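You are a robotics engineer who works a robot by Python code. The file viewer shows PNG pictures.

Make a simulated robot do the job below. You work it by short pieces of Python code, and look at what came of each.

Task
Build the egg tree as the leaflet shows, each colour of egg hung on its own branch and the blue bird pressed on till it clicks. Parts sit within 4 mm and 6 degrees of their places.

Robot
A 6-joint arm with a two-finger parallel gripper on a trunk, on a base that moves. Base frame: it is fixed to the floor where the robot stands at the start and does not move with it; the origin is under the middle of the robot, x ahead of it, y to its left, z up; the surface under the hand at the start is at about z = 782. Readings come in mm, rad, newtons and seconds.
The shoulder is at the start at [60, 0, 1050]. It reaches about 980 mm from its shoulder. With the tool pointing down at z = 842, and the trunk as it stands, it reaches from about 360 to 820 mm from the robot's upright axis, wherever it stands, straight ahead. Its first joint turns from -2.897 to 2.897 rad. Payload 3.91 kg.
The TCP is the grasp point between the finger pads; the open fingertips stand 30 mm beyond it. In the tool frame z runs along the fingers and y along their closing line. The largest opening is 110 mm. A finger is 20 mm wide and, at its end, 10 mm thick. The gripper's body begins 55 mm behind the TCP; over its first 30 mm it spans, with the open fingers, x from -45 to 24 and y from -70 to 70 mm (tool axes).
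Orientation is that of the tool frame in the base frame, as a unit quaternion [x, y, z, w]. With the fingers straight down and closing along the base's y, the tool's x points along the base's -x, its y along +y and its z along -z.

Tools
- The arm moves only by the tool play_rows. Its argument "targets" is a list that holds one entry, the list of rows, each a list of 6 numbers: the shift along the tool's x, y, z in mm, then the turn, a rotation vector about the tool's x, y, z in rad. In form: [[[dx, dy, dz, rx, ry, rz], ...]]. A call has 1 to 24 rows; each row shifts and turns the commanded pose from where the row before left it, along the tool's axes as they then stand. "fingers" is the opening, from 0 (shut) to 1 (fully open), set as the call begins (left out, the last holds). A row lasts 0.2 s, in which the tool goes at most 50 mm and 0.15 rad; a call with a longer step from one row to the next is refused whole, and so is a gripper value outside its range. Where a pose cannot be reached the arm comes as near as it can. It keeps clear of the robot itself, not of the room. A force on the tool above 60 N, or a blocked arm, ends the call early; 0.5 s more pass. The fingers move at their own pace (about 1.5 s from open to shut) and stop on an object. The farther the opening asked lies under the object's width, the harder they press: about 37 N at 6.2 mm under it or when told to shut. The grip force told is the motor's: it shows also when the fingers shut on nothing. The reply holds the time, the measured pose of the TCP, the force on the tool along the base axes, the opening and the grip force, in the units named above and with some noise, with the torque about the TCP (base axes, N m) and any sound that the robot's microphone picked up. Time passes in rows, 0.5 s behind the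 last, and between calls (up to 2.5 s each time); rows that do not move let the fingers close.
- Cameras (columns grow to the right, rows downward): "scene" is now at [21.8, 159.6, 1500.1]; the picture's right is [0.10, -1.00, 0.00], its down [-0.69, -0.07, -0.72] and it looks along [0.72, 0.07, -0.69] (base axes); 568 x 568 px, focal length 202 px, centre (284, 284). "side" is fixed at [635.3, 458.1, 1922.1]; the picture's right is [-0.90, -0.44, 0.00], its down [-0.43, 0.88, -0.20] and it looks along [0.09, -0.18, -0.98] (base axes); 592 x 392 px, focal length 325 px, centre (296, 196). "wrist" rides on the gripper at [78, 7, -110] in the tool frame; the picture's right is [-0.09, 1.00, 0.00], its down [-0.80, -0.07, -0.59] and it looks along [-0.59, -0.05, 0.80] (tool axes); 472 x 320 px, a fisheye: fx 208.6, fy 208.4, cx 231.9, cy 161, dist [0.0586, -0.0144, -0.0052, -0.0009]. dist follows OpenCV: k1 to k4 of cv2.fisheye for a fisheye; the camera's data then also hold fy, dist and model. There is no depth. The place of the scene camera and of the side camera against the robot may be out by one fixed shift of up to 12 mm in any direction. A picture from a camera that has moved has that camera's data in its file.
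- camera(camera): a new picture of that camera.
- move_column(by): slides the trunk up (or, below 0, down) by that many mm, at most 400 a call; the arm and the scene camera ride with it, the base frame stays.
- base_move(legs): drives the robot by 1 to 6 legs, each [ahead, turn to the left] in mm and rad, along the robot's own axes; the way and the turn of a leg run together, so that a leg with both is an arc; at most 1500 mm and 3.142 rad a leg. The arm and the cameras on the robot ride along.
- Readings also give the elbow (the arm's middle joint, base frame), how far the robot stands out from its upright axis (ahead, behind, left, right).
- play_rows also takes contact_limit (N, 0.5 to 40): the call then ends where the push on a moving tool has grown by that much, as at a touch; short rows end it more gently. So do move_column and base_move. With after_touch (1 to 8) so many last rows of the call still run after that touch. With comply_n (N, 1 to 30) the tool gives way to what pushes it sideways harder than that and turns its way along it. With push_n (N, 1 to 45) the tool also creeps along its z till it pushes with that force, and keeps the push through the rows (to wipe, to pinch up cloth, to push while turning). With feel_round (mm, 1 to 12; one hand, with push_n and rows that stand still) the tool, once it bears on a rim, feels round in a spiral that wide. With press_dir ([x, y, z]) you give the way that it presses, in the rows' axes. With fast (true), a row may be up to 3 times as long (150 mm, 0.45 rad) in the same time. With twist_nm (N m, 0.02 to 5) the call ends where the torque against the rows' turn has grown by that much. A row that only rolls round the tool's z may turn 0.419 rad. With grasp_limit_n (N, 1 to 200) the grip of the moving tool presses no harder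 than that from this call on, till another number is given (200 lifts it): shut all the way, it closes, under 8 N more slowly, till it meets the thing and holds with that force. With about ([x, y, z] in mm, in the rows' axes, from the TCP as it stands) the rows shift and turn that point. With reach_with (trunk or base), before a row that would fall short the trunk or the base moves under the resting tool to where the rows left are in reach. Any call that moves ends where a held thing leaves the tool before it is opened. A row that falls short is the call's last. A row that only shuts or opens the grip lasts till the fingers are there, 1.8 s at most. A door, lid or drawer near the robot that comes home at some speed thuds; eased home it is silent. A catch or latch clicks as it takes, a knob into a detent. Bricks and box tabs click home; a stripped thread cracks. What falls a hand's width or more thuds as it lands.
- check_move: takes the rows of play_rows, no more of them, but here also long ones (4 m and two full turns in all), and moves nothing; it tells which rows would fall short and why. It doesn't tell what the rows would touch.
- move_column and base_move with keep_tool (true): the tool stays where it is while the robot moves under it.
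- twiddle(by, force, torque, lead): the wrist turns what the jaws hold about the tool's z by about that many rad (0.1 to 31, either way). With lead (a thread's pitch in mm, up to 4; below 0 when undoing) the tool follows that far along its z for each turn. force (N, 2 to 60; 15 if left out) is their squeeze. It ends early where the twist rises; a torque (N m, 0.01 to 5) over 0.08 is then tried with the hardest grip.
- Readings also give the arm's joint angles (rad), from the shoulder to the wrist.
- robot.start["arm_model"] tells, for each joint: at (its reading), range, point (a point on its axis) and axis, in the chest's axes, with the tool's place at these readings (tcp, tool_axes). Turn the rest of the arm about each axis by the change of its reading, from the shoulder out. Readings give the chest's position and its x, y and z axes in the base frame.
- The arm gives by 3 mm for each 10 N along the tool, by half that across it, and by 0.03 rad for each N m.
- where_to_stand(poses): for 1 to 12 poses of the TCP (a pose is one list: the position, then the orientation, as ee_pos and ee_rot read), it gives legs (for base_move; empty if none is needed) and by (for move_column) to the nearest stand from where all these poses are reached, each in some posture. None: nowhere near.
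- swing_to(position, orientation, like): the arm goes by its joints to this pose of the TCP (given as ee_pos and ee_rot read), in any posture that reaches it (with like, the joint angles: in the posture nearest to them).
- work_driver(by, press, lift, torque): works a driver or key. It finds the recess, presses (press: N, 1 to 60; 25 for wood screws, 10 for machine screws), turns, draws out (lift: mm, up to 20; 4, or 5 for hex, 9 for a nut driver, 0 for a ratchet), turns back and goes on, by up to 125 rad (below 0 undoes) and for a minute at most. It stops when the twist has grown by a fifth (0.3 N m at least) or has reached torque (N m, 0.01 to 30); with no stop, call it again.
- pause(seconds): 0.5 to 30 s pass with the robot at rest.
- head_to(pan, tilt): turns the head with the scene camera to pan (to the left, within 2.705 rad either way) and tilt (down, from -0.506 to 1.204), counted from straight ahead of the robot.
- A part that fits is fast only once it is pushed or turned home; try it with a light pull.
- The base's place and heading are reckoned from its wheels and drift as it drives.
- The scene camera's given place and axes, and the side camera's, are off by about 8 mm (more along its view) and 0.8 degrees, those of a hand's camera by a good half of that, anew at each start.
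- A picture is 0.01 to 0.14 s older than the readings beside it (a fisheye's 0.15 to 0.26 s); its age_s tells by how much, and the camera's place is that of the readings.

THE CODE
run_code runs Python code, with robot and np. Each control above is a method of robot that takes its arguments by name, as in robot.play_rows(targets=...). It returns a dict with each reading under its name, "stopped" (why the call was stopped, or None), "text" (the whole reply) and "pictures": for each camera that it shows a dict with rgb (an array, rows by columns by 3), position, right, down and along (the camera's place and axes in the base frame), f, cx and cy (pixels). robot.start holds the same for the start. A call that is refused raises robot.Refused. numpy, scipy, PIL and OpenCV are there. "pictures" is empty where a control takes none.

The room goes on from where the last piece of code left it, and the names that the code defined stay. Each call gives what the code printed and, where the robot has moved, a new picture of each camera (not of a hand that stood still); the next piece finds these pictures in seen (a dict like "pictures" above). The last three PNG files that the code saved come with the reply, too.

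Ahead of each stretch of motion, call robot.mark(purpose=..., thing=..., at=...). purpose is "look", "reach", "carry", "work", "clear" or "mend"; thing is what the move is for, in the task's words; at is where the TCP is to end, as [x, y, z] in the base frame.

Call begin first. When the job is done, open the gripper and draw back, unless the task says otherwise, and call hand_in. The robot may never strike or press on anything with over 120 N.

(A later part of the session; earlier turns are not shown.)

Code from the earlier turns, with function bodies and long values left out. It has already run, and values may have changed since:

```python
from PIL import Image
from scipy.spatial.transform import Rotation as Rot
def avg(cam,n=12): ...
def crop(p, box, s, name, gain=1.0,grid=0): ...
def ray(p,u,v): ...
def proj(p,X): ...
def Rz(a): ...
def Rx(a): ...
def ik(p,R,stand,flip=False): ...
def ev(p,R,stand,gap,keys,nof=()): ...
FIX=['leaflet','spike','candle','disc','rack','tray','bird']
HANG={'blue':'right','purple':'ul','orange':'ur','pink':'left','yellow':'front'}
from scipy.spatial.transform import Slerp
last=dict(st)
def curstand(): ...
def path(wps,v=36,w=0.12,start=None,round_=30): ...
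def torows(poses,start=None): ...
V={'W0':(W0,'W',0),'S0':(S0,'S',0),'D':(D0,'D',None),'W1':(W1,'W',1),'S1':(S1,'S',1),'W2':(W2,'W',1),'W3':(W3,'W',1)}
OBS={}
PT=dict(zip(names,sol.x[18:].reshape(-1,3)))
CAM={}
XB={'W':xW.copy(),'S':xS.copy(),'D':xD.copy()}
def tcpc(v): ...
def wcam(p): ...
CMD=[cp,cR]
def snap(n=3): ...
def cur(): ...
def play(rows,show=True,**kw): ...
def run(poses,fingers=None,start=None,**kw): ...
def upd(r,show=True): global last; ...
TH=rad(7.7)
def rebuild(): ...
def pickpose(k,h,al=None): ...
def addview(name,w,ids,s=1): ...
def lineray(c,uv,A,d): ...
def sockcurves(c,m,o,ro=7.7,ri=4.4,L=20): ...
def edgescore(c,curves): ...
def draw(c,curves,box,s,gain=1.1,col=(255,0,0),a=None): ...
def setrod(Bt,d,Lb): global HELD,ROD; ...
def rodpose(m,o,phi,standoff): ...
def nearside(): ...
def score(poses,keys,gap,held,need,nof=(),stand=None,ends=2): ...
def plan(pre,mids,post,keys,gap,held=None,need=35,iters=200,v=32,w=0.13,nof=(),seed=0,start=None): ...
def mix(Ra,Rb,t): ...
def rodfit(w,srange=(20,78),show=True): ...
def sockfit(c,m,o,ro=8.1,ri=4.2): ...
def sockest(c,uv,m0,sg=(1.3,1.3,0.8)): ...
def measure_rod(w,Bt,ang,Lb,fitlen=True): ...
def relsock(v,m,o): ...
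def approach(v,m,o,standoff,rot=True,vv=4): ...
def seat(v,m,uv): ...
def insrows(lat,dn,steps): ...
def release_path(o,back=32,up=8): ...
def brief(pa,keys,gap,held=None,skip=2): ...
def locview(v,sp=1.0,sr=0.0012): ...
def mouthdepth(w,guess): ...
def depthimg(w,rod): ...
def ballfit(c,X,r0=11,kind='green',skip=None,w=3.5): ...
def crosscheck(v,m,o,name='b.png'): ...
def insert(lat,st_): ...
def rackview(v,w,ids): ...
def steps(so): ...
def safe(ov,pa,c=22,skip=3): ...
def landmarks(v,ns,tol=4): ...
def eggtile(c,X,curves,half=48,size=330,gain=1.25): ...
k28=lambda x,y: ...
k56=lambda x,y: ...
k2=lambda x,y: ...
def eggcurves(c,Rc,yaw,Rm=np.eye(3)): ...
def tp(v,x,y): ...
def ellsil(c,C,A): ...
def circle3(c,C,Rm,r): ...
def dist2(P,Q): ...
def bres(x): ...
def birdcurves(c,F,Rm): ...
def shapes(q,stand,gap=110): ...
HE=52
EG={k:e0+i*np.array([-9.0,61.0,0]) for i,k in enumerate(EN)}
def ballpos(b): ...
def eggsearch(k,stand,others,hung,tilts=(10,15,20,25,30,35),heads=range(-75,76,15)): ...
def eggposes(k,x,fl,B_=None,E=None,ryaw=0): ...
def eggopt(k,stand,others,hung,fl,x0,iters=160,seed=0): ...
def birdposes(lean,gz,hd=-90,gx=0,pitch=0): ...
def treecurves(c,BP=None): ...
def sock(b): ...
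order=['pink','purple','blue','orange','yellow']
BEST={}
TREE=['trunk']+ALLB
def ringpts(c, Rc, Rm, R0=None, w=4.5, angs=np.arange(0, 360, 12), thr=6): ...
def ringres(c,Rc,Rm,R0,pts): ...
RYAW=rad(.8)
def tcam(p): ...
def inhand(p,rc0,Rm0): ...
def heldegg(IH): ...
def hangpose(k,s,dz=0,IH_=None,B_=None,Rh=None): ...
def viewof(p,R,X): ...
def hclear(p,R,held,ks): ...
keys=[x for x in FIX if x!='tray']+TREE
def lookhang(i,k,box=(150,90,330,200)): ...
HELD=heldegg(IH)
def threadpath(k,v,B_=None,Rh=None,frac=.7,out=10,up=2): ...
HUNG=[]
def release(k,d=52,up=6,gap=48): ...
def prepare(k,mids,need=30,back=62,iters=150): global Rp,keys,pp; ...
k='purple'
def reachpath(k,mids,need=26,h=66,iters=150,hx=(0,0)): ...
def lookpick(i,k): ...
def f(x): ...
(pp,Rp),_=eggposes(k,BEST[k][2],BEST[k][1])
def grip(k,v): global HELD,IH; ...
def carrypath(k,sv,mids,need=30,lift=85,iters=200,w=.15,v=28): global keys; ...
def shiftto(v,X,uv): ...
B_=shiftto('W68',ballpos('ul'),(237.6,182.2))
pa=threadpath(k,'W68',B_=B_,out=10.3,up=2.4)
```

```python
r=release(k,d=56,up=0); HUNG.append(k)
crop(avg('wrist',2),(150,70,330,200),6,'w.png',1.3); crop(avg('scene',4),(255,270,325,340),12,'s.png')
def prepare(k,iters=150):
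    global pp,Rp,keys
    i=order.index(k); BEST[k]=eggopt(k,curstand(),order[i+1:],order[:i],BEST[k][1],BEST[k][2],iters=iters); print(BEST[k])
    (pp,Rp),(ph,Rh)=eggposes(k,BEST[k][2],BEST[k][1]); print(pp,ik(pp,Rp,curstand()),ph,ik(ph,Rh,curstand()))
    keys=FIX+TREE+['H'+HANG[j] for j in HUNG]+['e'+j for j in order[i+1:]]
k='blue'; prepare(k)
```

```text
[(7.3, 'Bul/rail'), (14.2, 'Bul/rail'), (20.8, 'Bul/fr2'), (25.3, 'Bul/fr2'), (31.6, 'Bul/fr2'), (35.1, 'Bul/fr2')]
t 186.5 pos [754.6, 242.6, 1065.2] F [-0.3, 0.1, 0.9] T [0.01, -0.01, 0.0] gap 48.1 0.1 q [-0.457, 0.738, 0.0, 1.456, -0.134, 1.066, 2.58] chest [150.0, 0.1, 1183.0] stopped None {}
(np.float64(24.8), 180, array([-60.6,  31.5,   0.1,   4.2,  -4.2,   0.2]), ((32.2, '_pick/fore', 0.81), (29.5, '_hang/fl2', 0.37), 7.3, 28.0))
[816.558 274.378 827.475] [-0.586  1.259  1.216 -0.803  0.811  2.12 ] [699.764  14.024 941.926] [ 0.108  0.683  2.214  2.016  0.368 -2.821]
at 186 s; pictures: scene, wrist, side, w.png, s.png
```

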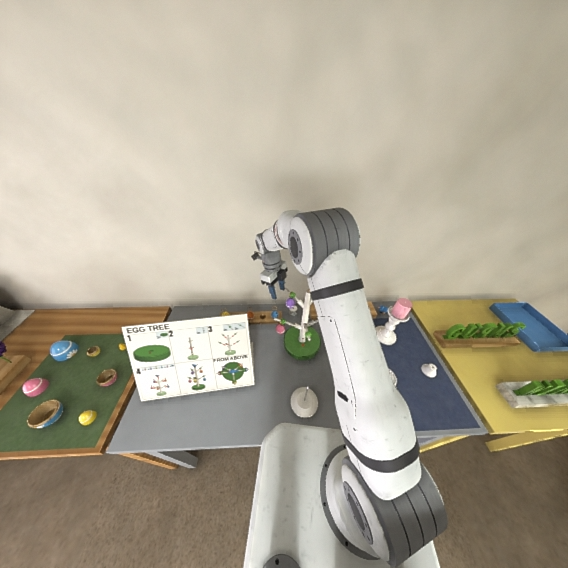

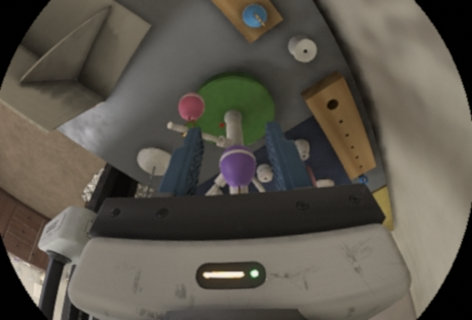

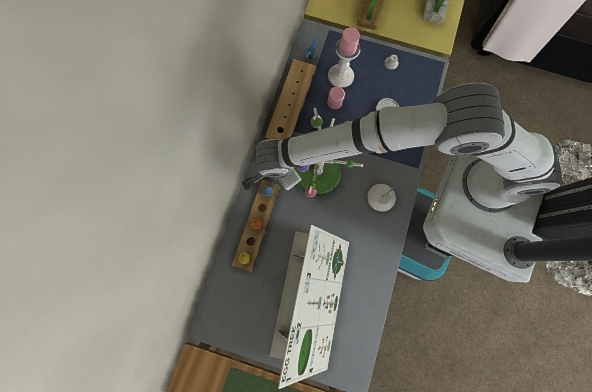

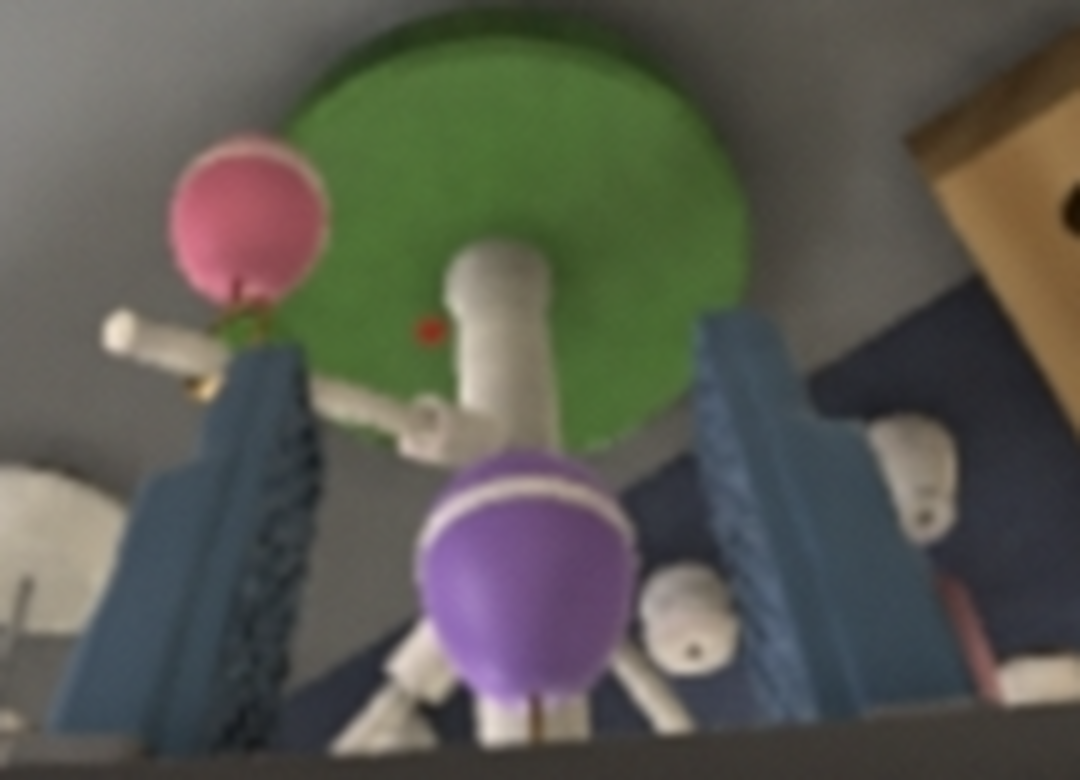

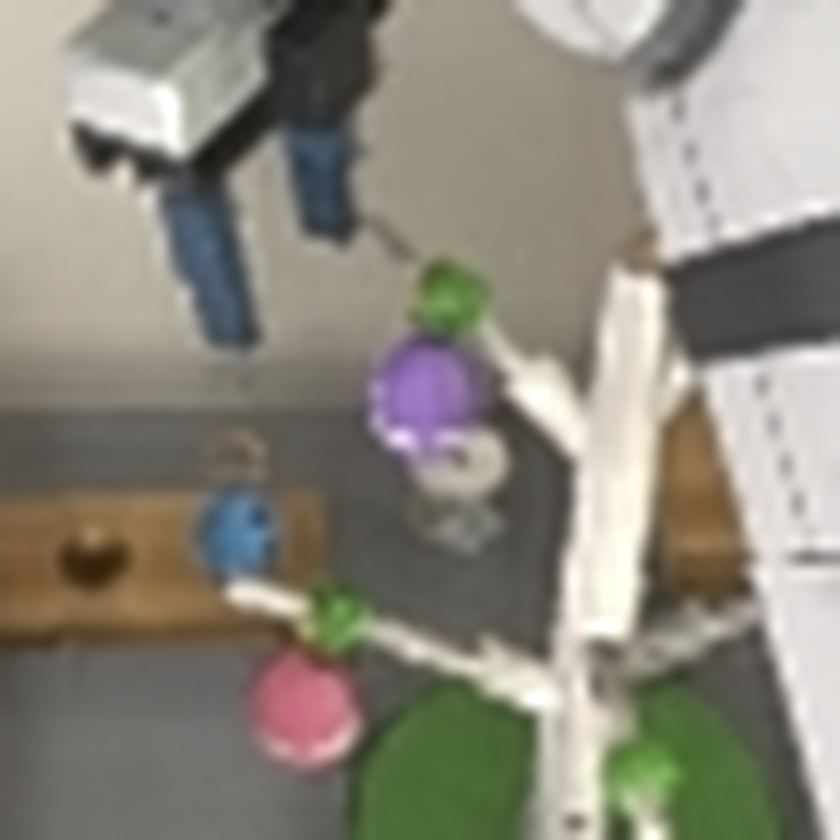

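```python
ks=[x for x in FIX if x!='tray']+TREE+['H'+HANG[j] for j in HUNG]
for x_ in (BEST[k][2],[-62,33,0,-4,-4,0],[-62,33,0,10,-4,0],[-62,33,0,4,2,0],[-62,33,0,4,-10,0],[-62,33,0,4,-4,5],[-62,33,0,4,-4,-5],[-62,33,0,10,-10,4]):
    (p1,R1),(ph,Rh)=eggposes(k,x_,180); print(x_,eggopt(k,curstand(),order[3:],order[:2],180,x_,iters=0)[::3])
    for s_,dz in((0,0),(50,0),(52,35)):
        p_=ph+s_*sock('right')[1]+[0,0,dz]; print('   ',ik(p_,Rh,curstand()).round(2),ev(p_,Rh,curstand(),36,ks),viewof(p_,Rh,[ballpos('right'),ballpos('right')+37.3*sock('right')[1]]).round(0).tolist())
```

```text
[-60.6  31.5   0.1   4.2  -4.2   0.2] (np.float64(24.8), ((32.1, '_pick/fore', 0.81), (29.5, '_hang/fl2', 0.37), 7.3, 27.9))
    [ 0.11  0.68  2.21  2.02  0.37 -2.82] (7.3, 'Bright/fr2', 0.37) [[248.0, 206.0], [200.0, 230.0]]
    [ 0.21  0.63  2.18  1.7   0.37 -2.59] (16.8, 'Bright/fl2', 0.37) [[292.0, 182.0], [261.0, 199.0]]
    [ 0.21  0.55  2.19  1.48  0.37 -2.36] (-0.1, 'Bright/fl', 0.37) [[290.0, 144.0], [262.0, 154.0]]
[-62, 33, 0, -4, -4, 0] (np.float64(-114.8), ((28.9, '_pick/fore', 0.84), (-98, 'lim', 0), -98, 26.1))
    [ 0.08  0.68  2.26  2.35  0.38 -2.97] (-98, 'lim', 0) [[249.0, 206.0], [199.0, 231.0]]
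    [ 0.19  0.62  2.23  2.04  0.35 -2.75] (15.2, 'Bright/fl2', 0.35) [[299.0, 178.0], [263.0, 198.0]]
    [ 0.19  0.53  2.23  1.81  0.33 -2.51] (-2.7, 'Bright/fl', 0.33) [[296.0, 139.0], [264.0, 152.0]]
[-62, 33, 0, 10, -4, 0] (np.float64(22.9), ((28.9, '_pick/fore', 0.84), (30.7, '_hang/fl', 0.42), 7.8, 26.1))
    [ 0.13  0.69  2.2   1.9   0.42 -2.8 ] (7.8, 'Bright/fr2', 0.42) [[247.0, 206.0], [202.0, 231.0]]
    [ 0.23  0.65  2.17  1.61  0.43 -2.59] (18.8, 'Bright/fl2', 0.43) [[289.0, 182.0], [259.0, 199.0]]
    [ 0.24  0.56  2.17  1.43  0.44 -2.4 ] (1.0, 'Bright/fl', 0.44) [[287.0, 145.0], [260.0, 154.0]]
[-62, 33, 0, 4, 2, 0] (np.float64(20.0), ((28.9, '_pick/fore', 0.84), (23.2, '_hang/fl', 0.48), 10.5, 26.1))
    [ 0.15  0.71  2.21  1.92  0.48 -2.7 ] (10.5, 'Bright/rail', 0.48) [[248.0, 205.0], [203.0, 235.0]]
    [ 0.25  0.66  2.17  1.66  0.49 -2.51] (15.9, 'Bright/fl2', 0.49) [[290.0, 174.0], [260.0, 196.0]]
    [ 0.25  0.57  2.18  1.5   0.49 -2.34] (-3.0, 'Bright/fl', 0.49) [[284.0, 135.0], [256.0, 150.0]]
[-62, 33, 0, 4, -10, 0] (np.float64(-117.3), ((28.9, '_pick/fore', 0.84), (-98, 'lim', 0), -98, 26.1))
    [ 0.08  0.67  2.24  2.33  0.33 -3.12] (-98, 'lim', 0) [[248.0, 208.0], [198.0, 226.0]]
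    [ 0.18  0.62  2.21  1.99  0.31 -2.86] (18.6, 'Bright/fl2', 0.31) [[296.0, 188.0], [262.0, 202.0]]
    [ 0.18  0.53  2.22  1.72  0.29 -2.58] (2.7, 'Bright/fl', 0.29) [[297.0, 150.0], [267.0, 157.0]]
[-62, 33, 0, 4, -4, 5] (np.float64(-115.8), ((28.9, '_pick/fore', 0.84), (-98, 'lim', 0), -98, 26.1))
    [ 0.12  0.7   2.26  2.26  0.5  -3.07] (-98, 'lim', 0) [[248.0, 206.0], [200.0, 231.0]]
    [ 0.23  0.65  2.22  2.    0.47 -2.9 ] (16.8, 'Bright/fl2', 0.47) [[295.0, 180.0], [262.0, 199.0]]
    [ 0.23  0.56  2.23  1.84  0.44 -2.72] (-3.2, 'Bright/fl', 0.44) [[295.0, 140.0], [264.0, 152.0]]
[-62, 33, 0, 4, -4, -5] (np.float64(22.3), ((28.9, '_pick/fore', 0.84), (29.9, '_hang/fl', 0.32), 8.5, 26.1))
    [ 0.1   0.67  2.19  1.81  0.32 -2.57] (8.5, 'Bright/fr2', 0.32) [[248.0, 206.0], [201.0, 231.0]]
    [ 0.2   0.63  2.16  1.49  0.35 -2.32] (17.7, 'Bright/fl2', 0.35) [[292.0, 182.0], [261.0, 199.0]]
    [ 0.2   0.54  2.16  1.26  0.36 -2.09] (2.3, 'Bright/fl', 0.36) [[288.0, 145.0], [259.0, 155.0]]
[-62, 33, 0, 10, -10, 4] (np.float64(-118.5), ((28.9, '_pick/fore', 0.84), (-98, 'lim', 0), -98, 26.1))
    [0.11 0.69 2.24 2.25 0.43 3.09] (-98, 'lim', 0) [[247.0, 208.0], [199.0, 227.0]]
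    [ 0.22  0.64  2.21  1.97  0.41 -2.98] (-98, 'lim', 0) [[292.0, 188.0], [261.0, 202.0]]
    [ 0.22  0.55  2.22  1.77  0.39 -2.78] (2.1, 'Bright/fl', 0.39) [[295.0, 150.0], [267.0, 157.0]]
at 186 s; pictures: none, as the robot has not moved
```

```python
BEST[k]=eggopt(k,curstand(),order[3:],order[:2],180,[-60.6,31.5,0,6,-2,-3],iters=0); prepare(k,0)
pa,ov=reachpath(k,[((785,285,1030),.4),((808,290,950),.9)],need=30,hx=(-4,6))
```

```text
(np.float64(23.9), 180, array([-60.6,  31.5,   0. ,   6. ,  -2. ,  -3. ]), ((32.0, '_pick/fore', 0.81), (28.8, '_hang/fl', 0.37), 6.8, 27.9))
[816.524 274.352 827.476] [-0.586  1.258  1.218 -0.805  0.808  2.122] [698.206  14.491 942.225] [ 0.12   0.685  2.178  1.709  0.367 -2.531]
plan score 50.9 149
n 12 max dq 0.09 min lim 0.44 clear [(17.2, 'eblue/fr'), (22.2, 'eblue/fl'), (30.9, 'Bul/rail')] held None
0 [ 761.  247. 1059.] [-0.47  0.76  1.43 -0.17  1.07  2.56] 0.04 0.44 (34.3, 'Bul/rail') None
1 [ 767.  256. 1048.] [-0.5   0.79  1.41 -0.26  1.05  2.54] 0.09 0.46 (30.9, 'Bul/rail') None
2 [ 773.  265. 1036.] [-0.53  0.82  1.4  -0.34  1.03  2.51] 0.08 0.49 (32.7, 'Bul/rail') None
3 [ 779.  271. 1024.] [-0.55  0.85  1.39 -0.41  1.01  2.46] 0.07 0.54 (36.6, 'Bul/rail') None
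4 [ 784.  276. 1012.] [-0.57  0.88  1.38 -0.47  0.99  2.4 ] 0.06 0.6 (40.5, 'Bul/rail') None
5 [790. 280. 999.] [-0.58  0.91  1.37 -0.52  0.96  2.32] 0.08 0.68 (43.4, 'Bul/rail') None
6 [796. 283. 987.] [-0.59  0.94  1.36 -0.57  0.94  2.24] 0.08 0.76 (44.8, 'Bul/rail') None
7 [801. 286. 973.] [-0.59  0.96  1.35 -0.62  0.91  2.17] 0.07 0.83 (42.7, 'Hul/rail') None
8 [806. 287. 955.] [-0.6   1.    1.35 -0.67  0.88  2.12] 0.05 0.88 (39.7, 'Hul/rail') None
9 [809. 286. 933.] [-0.6   1.04  1.33 -0.71  0.86  2.09] 0.04 0.91 (39.2, 'eblue/fr') None
10 [811. 282. 907.] [-0.6   1.1   1.31 -0.75  0.86  2.08] 0.05 0.92 (22.2, 'eblue/fl') None
11 [813. 280. 893.] [-0.6   1.13  1.29 -0.76  0.85  2.07] 0.03 0.93 (17.2, 'eblue/fr') None
at 186 s; pictures: none, as the robot has not moved
```

```python
robot.mark(purpose='reach',thing='blue egg',at=[float(x) for x in pp.round(0)])
r=run(pa+[pa[-1]],start=CMD)
lookpick(70,k); landmarks('W70',['gob','tbase','h1','v3'])
```

```text
t 189.4 pos [809.0, 281.3, 892.6] F [0.4, -0.2, 0.0] T [0.0, -0.02, 0.01] gap 48.1 0.1 q [-0.599, 1.122, 0.0, 1.306, -0.771, 0.846, 2.084] chest [149.8, -0.0, 1183.1] stopped None {}
[('blue', 25), ('orange', 20)] [ 0.429 -0.998 -0.082] [1.447 0.03  1.556] 16.97611224008851
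cmd-actual [ 2.467 -0.923  1.762] [ 0.18  -0.041  0.009]
W70 tbase [192.8 170.9] [1.94 3.44] 
W70 h1 [186.6 179.4] [0.63 4.39] REJECT
at 189 s; pictures: scene, wrist, side, w.png
```

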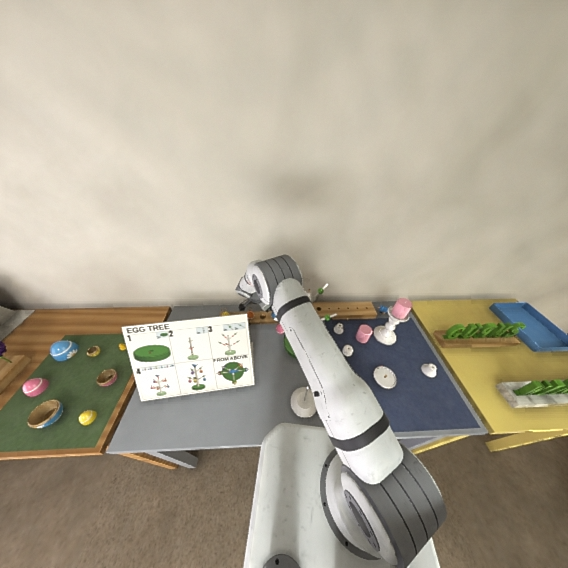

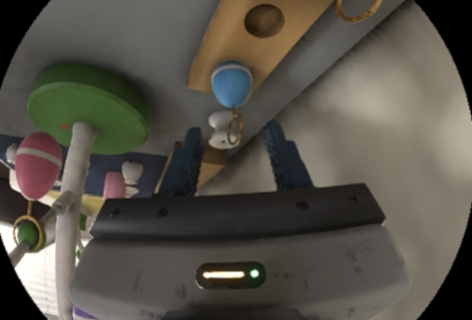

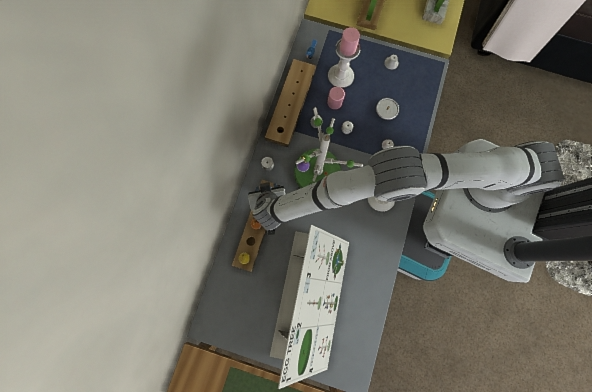

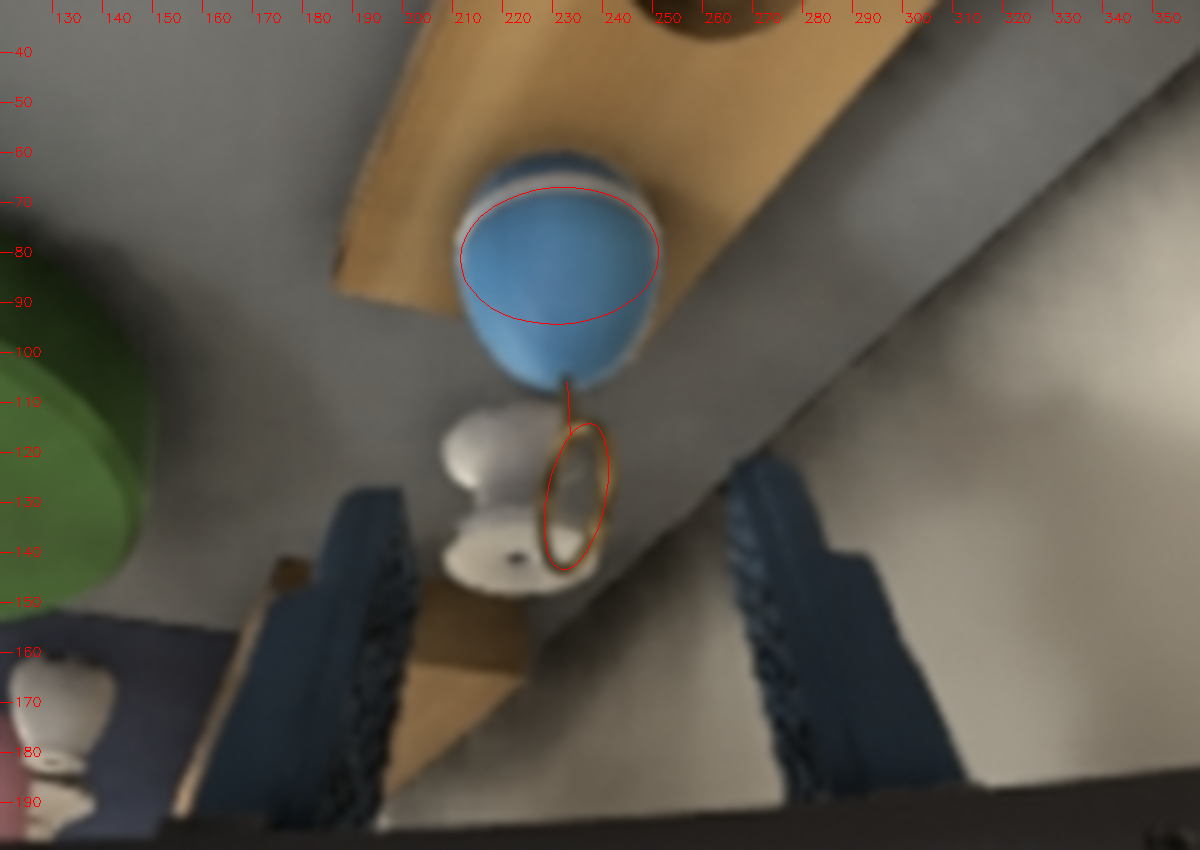

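```python
OBS['tbase'].pop('W70')
off=CMD[0]-tcpc('W70')[0]
r=run(path([(pp+.6*off*[1,1,.5],Rp)],v=15,start=CMD),start=CMD)
lookpick(71,k); pa_,Ra_=tcpc('W71'); e_=Ra_.T@(EG[k]-pa_); print('egg in tool',e_)
assert abs(e_[1])<2.5 and abs(e_[0]-2)<3.5 and 21<e_[2]<27
grip(k,'W71')
```

```text
t 191.2 pos [815.2, 275.5, 828.4] F [-0.6, -0.2, 0.0] T [0.0, 0.01, 0.02] gap 48.1 0.0 q [-0.586, 1.253, 0.0, 1.225, -0.81, 0.806, 2.126] chest [149.8, -0.0, 1183.1] stopped None {}
[('blue', 9), ('orange', 7)] [ 0.112 -0.91   0.343] [ 6.524 -0.621  1.387] 3.4108658721095986
cmd-actual [ 2.096 -1.148  0.813] [ 0.16  -0.285 -0.035]
egg in tool [ 1.508  0.063 24.707]
ring before [-25.441   0.203 -19.765]
t 192.5 pos [815.7, 275.7, 828.5] F [0.9, 0.5, 0.4] T [0.01, 0.01, -0.01] gap 35.8 8.0 q [-0.586, 1.253, 0.0, 1.222, -0.806, 0.808, 2.122] chest [149.9, -0.0, 1183.0] stopped None {'mean force': [-0.39, -0.05, 0.11]}
inhand n 5 cost 2.5 shift [-0.2 -0.1 -0.2] [-1.1  0.3  0.2] ring [-25.9  -0.8 -19.8]
12 0 [697.  13. 946.] [[249.0, 201.0], [204.0, 225.0], [297.0, 173.0]] (7.0, 'Bright/fr2', 0.36) (0.1, 'Bright') [ 0.12  0.67  2.18  1.71  0.36 -2.52]
61 0 [704. -30. 970.] [[289.0, 178.0], [260.0, 195.0], [321.0, 158.0]] (16.7, 'Bright/fl2', 0.39) (15.7, 'Bright') [ 0.22  0.63  2.15  1.42  0.39 -2.31]
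62 20 [704. -31. 990.] [[286.0, 156.0], [258.0, 169.0], [317.0, 141.0]] (7.5, 'Bright/fl', 0.4) (4.7, 'Bright') [ 0.22  0.58  2.15  1.32  0.4  -2.19]
66 44 [ 705.  -34. 1016.] [[285.0, 133.0], [259.0, 141.0], [314.0, 123.0]] (3.6, 'Bright/fl', 0.43) (4.8, 'Bright') [ 0.23  0.52  2.15  1.18  0.43 -2.05]
70 60 [ 705.  -37. 1034.] [[285.0, 119.0], [260.0, 124.0], [313.0, 112.0]] (20.3, 'Bright/fl', 0.45) (15.9, 'Bright') [ 0.23  0.49  2.14  1.09  0.45 -1.96]
at 193 s; pictures: scene, wrist, side, w.png
```

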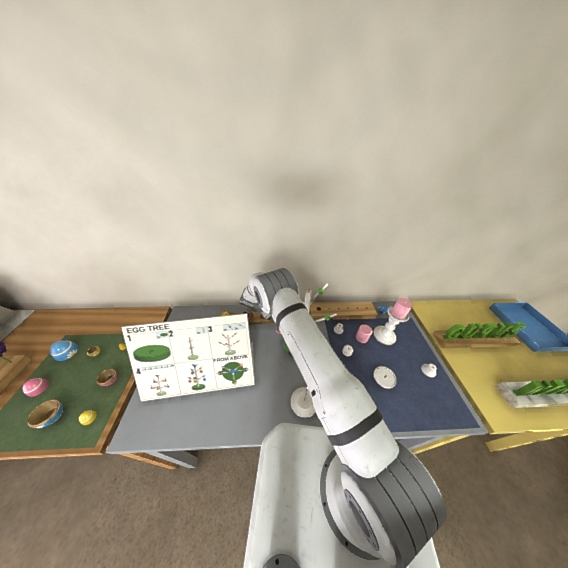

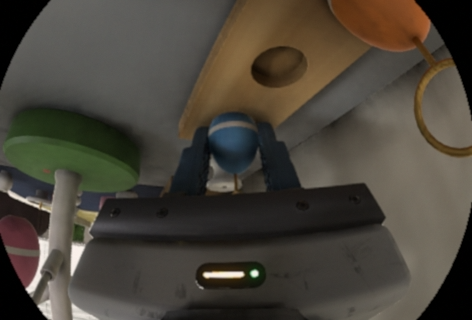

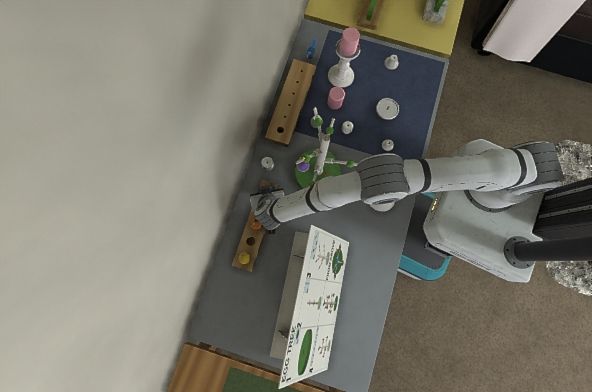

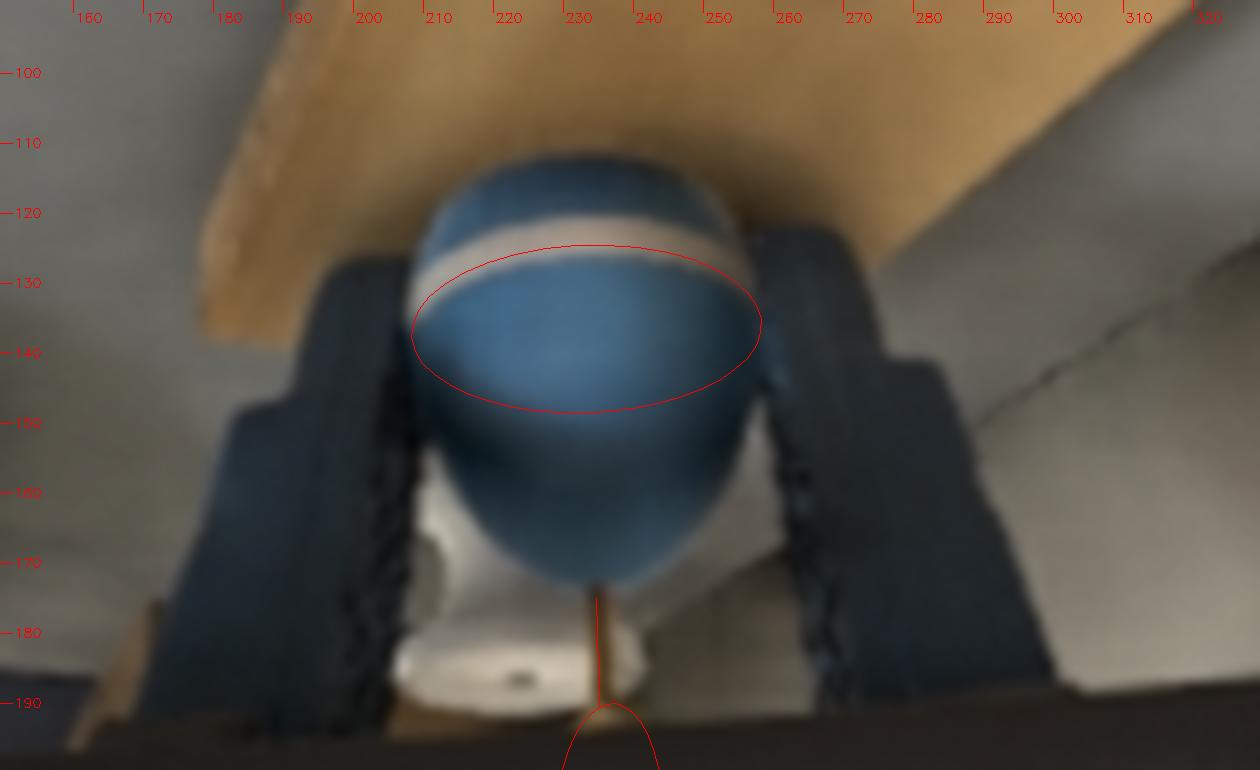

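```python
pa_,Ra_=tcpc('W71'); IH=(Ra_.T@(EG[k]+[0,0,HE]-pa_),Ra_.T@Rz(TH+RYAW)); HELD=heldegg(IH)
for s_,dz in((75,0),(80,10),(90,10),(95,25)):
    p_,R_=hangpose(k,s_,dz); b='right'; print(s_,dz,p_.round(0),viewof(p_,R_,[ballpos(b),ballpos(b)+37.3*sock(b)[1],sock(b)[0]]).round(0).tolist(),ev(p_,R_,curstand(),36,ks),hclear(p_,R_,HELD,TREE))
pa,ov=carrypath(k,(88,10),[((812,275,1090),.1),((810,140,1160),.45),((765,-20,1130),.85)],need=36,v=34,iters=260)
```

```text
75 0 [707. -42. 977.] [[299.0, 172.0], [273.0, 187.0], [327.0, 154.0]] (19.0, 'Bright/fl2', 0.41) (21.3, 'Bright')
80 10 [707. -47. 989.] [[300.0, 160.0], [276.0, 173.0], [327.0, 145.0]] (15.6, 'Bright/fl', 0.42) (20.5, 'Bright')
90 10 [709. -55. 994.] [[305.0, 157.0], [283.0, 169.0], [330.0, 143.0]] (19.9, 'Bright/fl', 0.43) (28.3, 'Bright')
95 25 [ 710.  -60. 1012.] [[305.0, 143.0], [284.0, 152.0], [329.0, 132.0]] (19.2, 'Bright/fl', 0.45) (29.9, 'Bright')
plan score 143.6 259
n 27 max dq 0.28 min lim 0.44 clear [(18.9, 'Bright/fl'), (22.2, 'Bright/fl'), (33.7, 'wall/rail')] held [(57.5, 'Bright'), (67.7, 'Bur')]
0 [818. 274. 831.] [-0.58  1.25  1.22 -0.8   0.81  2.11] 0.01 0.81 (18.2, 'table/fl') (54.9, 'candle')
1 [818. 274. 845.] [-0.58  1.22  1.24 -0.8   0.82  2.1 ] 0.03 0.83 (32.2, 'table/fl') (56.5, 'candle')
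2 [818. 274. 879.] [-0.58  1.16  1.27 -0.78  0.84  2.08] 0.07 0.9 (33.7, 'wall/rail') (67.7, 'candle')
3 [817. 276. 913.] [-0.59  1.09  1.3  -0.77  0.87  2.05] 0.06 0.95 (34.5, 'wall/rail') (88.2, 'candle')
4 [816. 280. 946.] [-0.6   1.04  1.32 -0.77  0.91  2.01] 0.06 0.99 (36.4, 'wall/rail') (105.2, 'eorange')
5 [813. 286. 979.] [-0.62  0.99  1.33 -0.79  0.95  1.97] 0.05 1.03 (39.3, 'wall/rail') (105.0, 'Hul')
6 [ 811.  292. 1013.] [-0.64  0.94  1.34 -0.81  1.    1.93] 0.05 1.01 (42.4, 'wall/rail') (99.3, 'Hul')
7 [ 811.  292. 1043.] [-0.64  0.89  1.36 -0.82  1.02  1.87] 0.06 0.99 (44.6, 'wall/rail') (98.7, 'Hul')
8 [ 815.  281. 1069.] [-0.62  0.83  1.4  -0.83  0.98  1.78] 0.09 1.03 (44.6, 'wall/rail') (90.8, 'Bul')
9 [ 824.  257. 1090.] [-0.57  0.76  1.46 -0.82  0.9   1.66] 0.13 1.1 (42.6, 'wall/rail') (83.3, 'Bul')
10 [ 834.  232. 1110.] [-0.51  0.69  1.51 -0.79  0.81  1.5 ] 0.16 1.06 (40.5, 'wall/rail') (85.3, 'Bul')
11 [ 843.  206. 1130.] [-0.45  0.64  1.54 -0.72  0.74  1.31] 0.19 1.03 (38.7, 'wall/rail') (96.4, 'Bul')
12 [ 852.  179. 1147.] [-0.38  0.6   1.55 -0.61  0.68  1.08] 0.22 1.01 (38.4, 'wall/rail') (112.5, 'Bul')
13 [ 854.  151. 1154.] [-0.32  0.56  1.58 -0.52  0.63  0.87] 0.21 0.98 (43.7, 'wall/rail') (123.7, 'Bur')
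14 [ 852.  120. 1149.] [-0.26  0.54  1.63 -0.44  0.56  0.67] 0.2 0.93 (54.1, 'trunk/cam') (102.3, 'Bur')
15 [ 846.   88. 1140.] [-0.19  0.52  1.69 -0.35  0.5   0.47] 0.2 0.88 (43.6, 'trunk/cam') (81.7, 'Bur')
16 [ 841.   56. 1130.] [-0.12  0.51  1.73 -0.25  0.46  0.24] 0.23 0.84 (53.5, 'trunk/cam') (69.1, 'Bur')
17 [ 835.   24. 1121.] [-0.05  0.51  1.75 -0.12  0.43 -0.02] 0.26 0.81 (53.8, 'Bur/rail') (67.7, 'Bur')
18 [ 830.   -8. 1111.] [ 0.02  0.52  1.77  0.02  0.43 -0.29] 0.27 0.8 (36.6, 'Bur/rail') (78.1, 'Bur')
19 [ 824.  -40. 1102.] [ 0.09  0.53  1.77  0.14  0.44 -0.54] 0.26 0.79 (42.0, 'Bur/rail') (97.3, 'Bur')
20 [ 819.  -72. 1092.] [ 0.15  0.55  1.77  0.24  0.46 -0.77] 0.23 0.8 (66.0, 'Bur/rail') (121.2, 'Bur')
21 [ 809.  -93. 1080.] [ 0.21  0.56  1.78  0.34  0.47 -0.98] 0.21 0.78 (77.3, 'Bur/rail') (132.3, 'Bright')
22 [ 792.  -97. 1063.] [ 0.24  0.56  1.84  0.47  0.46 -1.2 ] 0.21 0.73 (71.8, 'Bur/rail') (116.4, 'Bright')
23 [ 768.  -86. 1044.] [ 0.25  0.56  1.92  0.67  0.42 -1.45] 0.25 0.64 (62.7, 'Bur/rail') (86.9, 'Bright')
24 [ 745.  -73. 1024.] [ 0.25  0.56  2.01  0.9   0.41 -1.73] 0.28 0.56 (47.5, 'Bright/fl') (57.5, 'Bright')
25 [ 721.  -60. 1003.] [ 0.26  0.58  2.09  1.13  0.42 -2.01] 0.28 0.48 (22.2, 'Bright/fl') (33.9, 'Bright')
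26 [709. -53. 993.] [ 0.27  0.59  2.12  1.23  0.43 -2.15] 0.14 0.44 (18.9, 'Bright/fl') (26.7, 'Bright')
at 193 s; pictures: none, as the robot has not moved
```

```python
def resample(pa,N,keep=2):
    if len(pa)<=N: return pa
    q_=pa[keep-1:]; Ps=np.array([p for p,R in q_]); sl=Slerp(np.arange(len(q_)),Rot.from_matrix([R for p,R in q_])); ts=np.linspace(0,len(q_)-1,N-keep+1)[1:]
    return pa[:keep]+[(np.array([np.interp(t,np.arange(len(q_)),Ps[:,j]) for j in range(3)]),sl(t).as_matrix()) for t in ts]
pa=resample(pa,23); ov=brief(pa,keys,36,held=HELD); rw=np.array(torows(pa,CMD)); print(np.linalg.norm(rw[:,:3],axis=1).max(),np.linalg.norm(rw[:,3:],axis=1).max())
robot.mark(purpose='carry',thing='blue egg',at=[float(x) for x in hangpose(k,12)[0].round(0)])
r=run(pa+[pa[-1]],start=CMD)
lookhang(72,k,box=(190,90,370,200))
```

```text
n 23 max dq 0.34 min lim 0.44 clear [(18.9, 'Bright/fl'), (25.8, 'Bright/fl'), (33.8, 'wall/rail')] held [(66.9, 'Bur'), (68.3, 'Bright')]
40.376800416592104 0.12269875544783103
t 197.5 pos [705.5, -51.5, 992.0] F [-0.5, 0.5, -0.6] T [0.01, 0.03, 0.0] gap 35.8 7.4 q [0.265, 0.586, 0.0, 2.131, 1.253, 0.426, -2.168] chest [150.0, -0.2, 1183.1] stopped None {}
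W72 v3 [192.3  65.7] [ 0.17 -0.66] 
W72 h1 [182.8 112.4] [-1.54 -0.92] 
W72 h3 [128.1  97.9] [0.08 0.8 ] 
W72 corr [-0.267  0.499 -0.28 ] [-0.804  2.087  2.646] cost 19.4
cmd-actual [ 2.528 -2.029  0.53 ] [ 0.132  0.151 -0.206]
at 198 s; pictures: scene, wrist, side, w.png, sd.png
```

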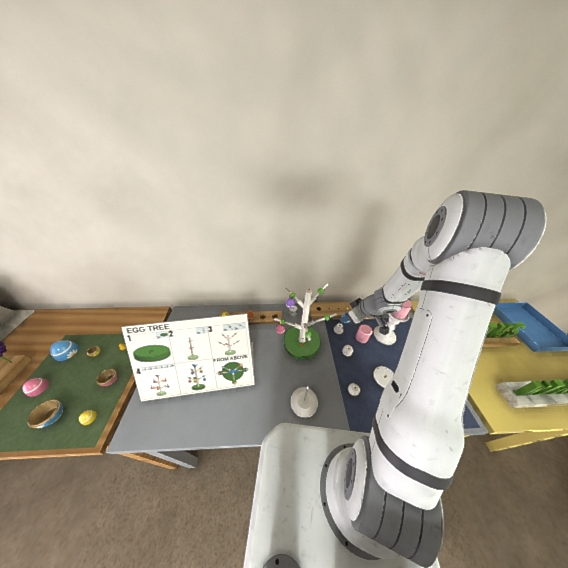

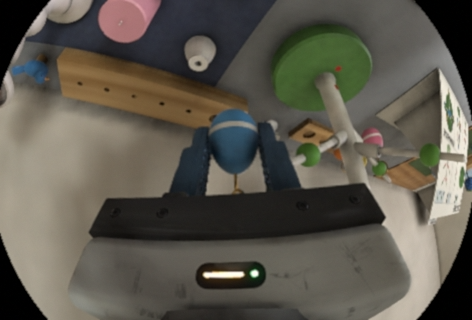

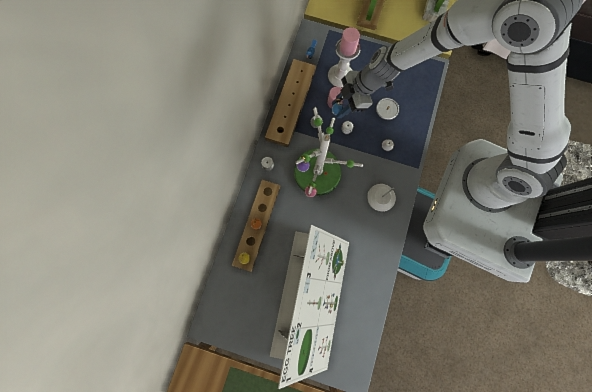

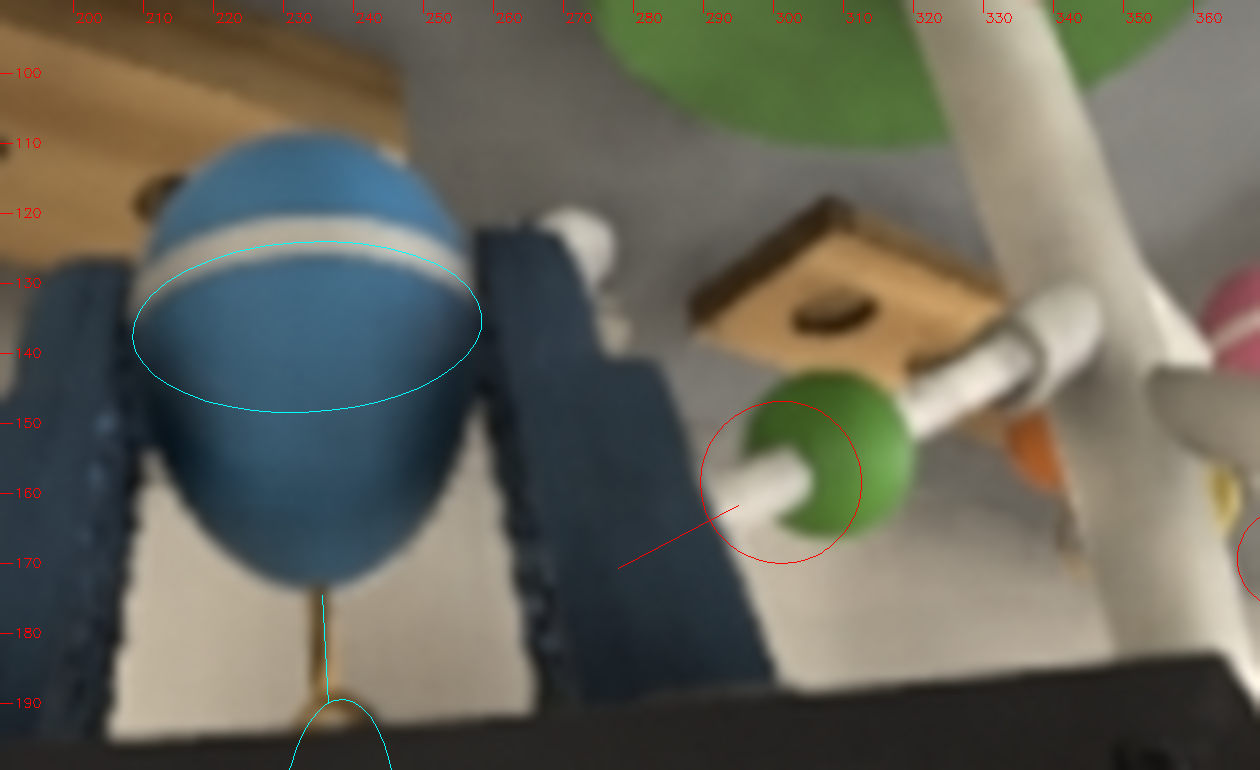

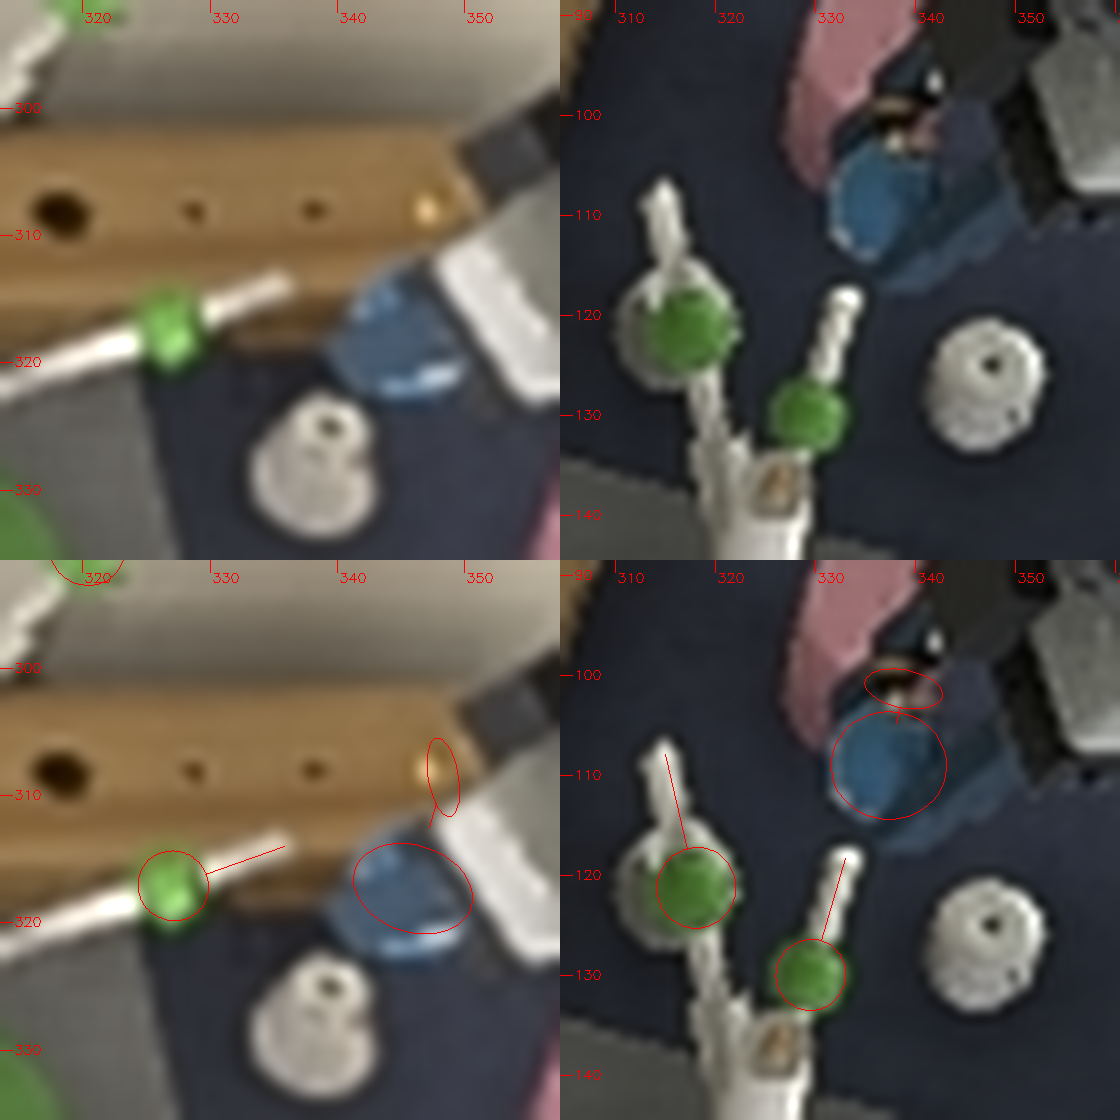

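```python
for n_ in OBS: OBS[n_].pop('W72',None)
XB['W72']=np.zeros(6)
p=avg('wrist',6); print({k_:v_ for k_,v_ in p.items() if k_ not in('rgb','f64')})
print({k_:V['W72'][0][k_] for k_ in('position','right','down','along')}); print(last['text'])
print(np.abs(p['f64']-V['W72'][0]['f64']).mean())
c=wcam(p); Image.fromarray(draw(c,treecurves(c)+[proj(c,[PT[n_],PT[n_]+[0,0,10]]) for n_ in('v3','h1','h3','dot','tbase')],(40,0,472,200),3,1.1)).save('w.png')
```

```text
{'position': array([ 612.3, -126.7, 1052.2]), 'right': array([-0.609,  0.792,  0.036]), 'down': array([0.361, 0.237, 0.902]), 'along': array([ 0.706,  0.562, -0.431]), 'f': 208.6, 'cx': 231.9, 'cy': 161.0, 'fy': 208.4, 'dist': array([ 0.059, -0.014, -0.005, -0.001]), 'model': 'fisheye', 'age_s': 0.212, 'r': {'stopped': None, 'text': 'taken', 'taken': ''}}
{'position': array([ 612.063, -126.792, 1052.768]), 'right': array([-0.61 ,  0.791,  0.037]), 'down': array([0.363, 0.238, 0.901]), 'along': array([ 0.704,  0.563, -0.432])}
t: 197.5
ee_pos: [705.5, -51.5, 992.0]
ee_rot: [-0.349, 0.906, 0.085, 0.226]
wrist_force: [-0.5, 0.5, -0.6]
ft_torque: [0.01, 0.03, 0.0]
finger_gap: 35.8
finger_force: 7.4
joint angles: [0.265, 0.586, 0.0, 2.131, 1.253, 0.426, -2.168]
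elbow: [452.9, -64.3, 1495.9]
joints allow a turn about the tool's z of: [5.061, -0.873]
trunk travel left (down, up): [-608.0, 2.0]
robot x, y, heading: [145.3, -0.4, 0.0]
stands out: [592.0, 260.0, 263.0, 263.0]
chest position: [150.0, -0.2, 1183.1]
chest axes: [[1.0, 0.0001, -0.0003], [-0.0001, 1.0, 0.0001], [0.0003, -0.0001, 1.0]]
head pan, tilt: [0.098, 0.761]
7.200008459863466
at 198 s; pictures: w.png
```

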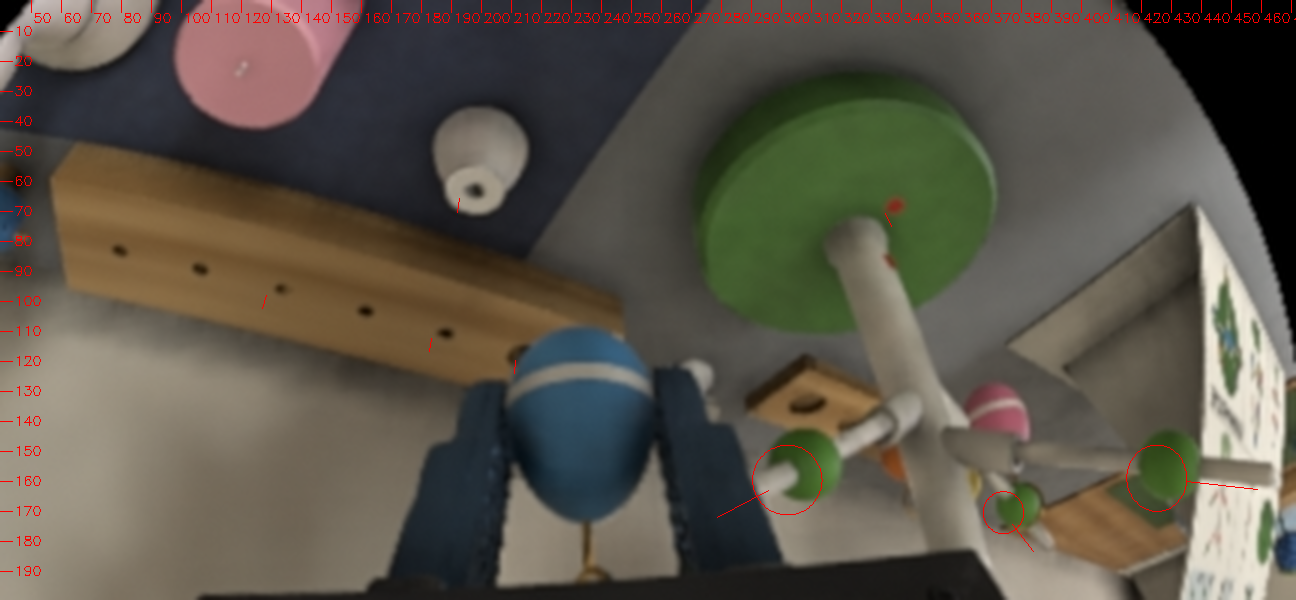

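```python
upd(robot.pause(seconds=0.5))
lookhang(72,k,box=(190,90,370,200))
c=CAM['W72']; Image.fromarray(draw(c,treecurves(c)+[proj(c,[PT[n_],PT[n_]+[0,0,10]]) for n_ in('v3','h1','h3','dot','tbase')],(260,40,472,200),6,1.1)).save('w2.png')
```

```text
t 198.0 pos [706.4, -51.6, 993.3] F [0.2, 0.1, -0.5] T [-0.04, -0.01, 0.02] gap 35.8 7.6 q [0.267, 0.585, 0.0, 2.131, 1.248, 0.428, -2.161] chest [149.8, -0.0, 1183.0] stopped None {'mean force': [-0.01, 0.17, -0.22]}
W72 v3 [192.5  65.5] [-0.53  0.42] 
W72 h1 [183.  112.2] [-0.39  0.45] 
W72 h3 [128.3  97.9] [-0.37  0.23] 
W72 corr [ 0.384 -0.267 -0.035] [0.907 0.918 0.028] cost 0.4
cmd-actual [ 2.967 -1.679  0.601] [ 0.118  0.059 -0.217]
at 198 s; pictures: scene, wrist, side, w.png, sd.png, w2.png
```

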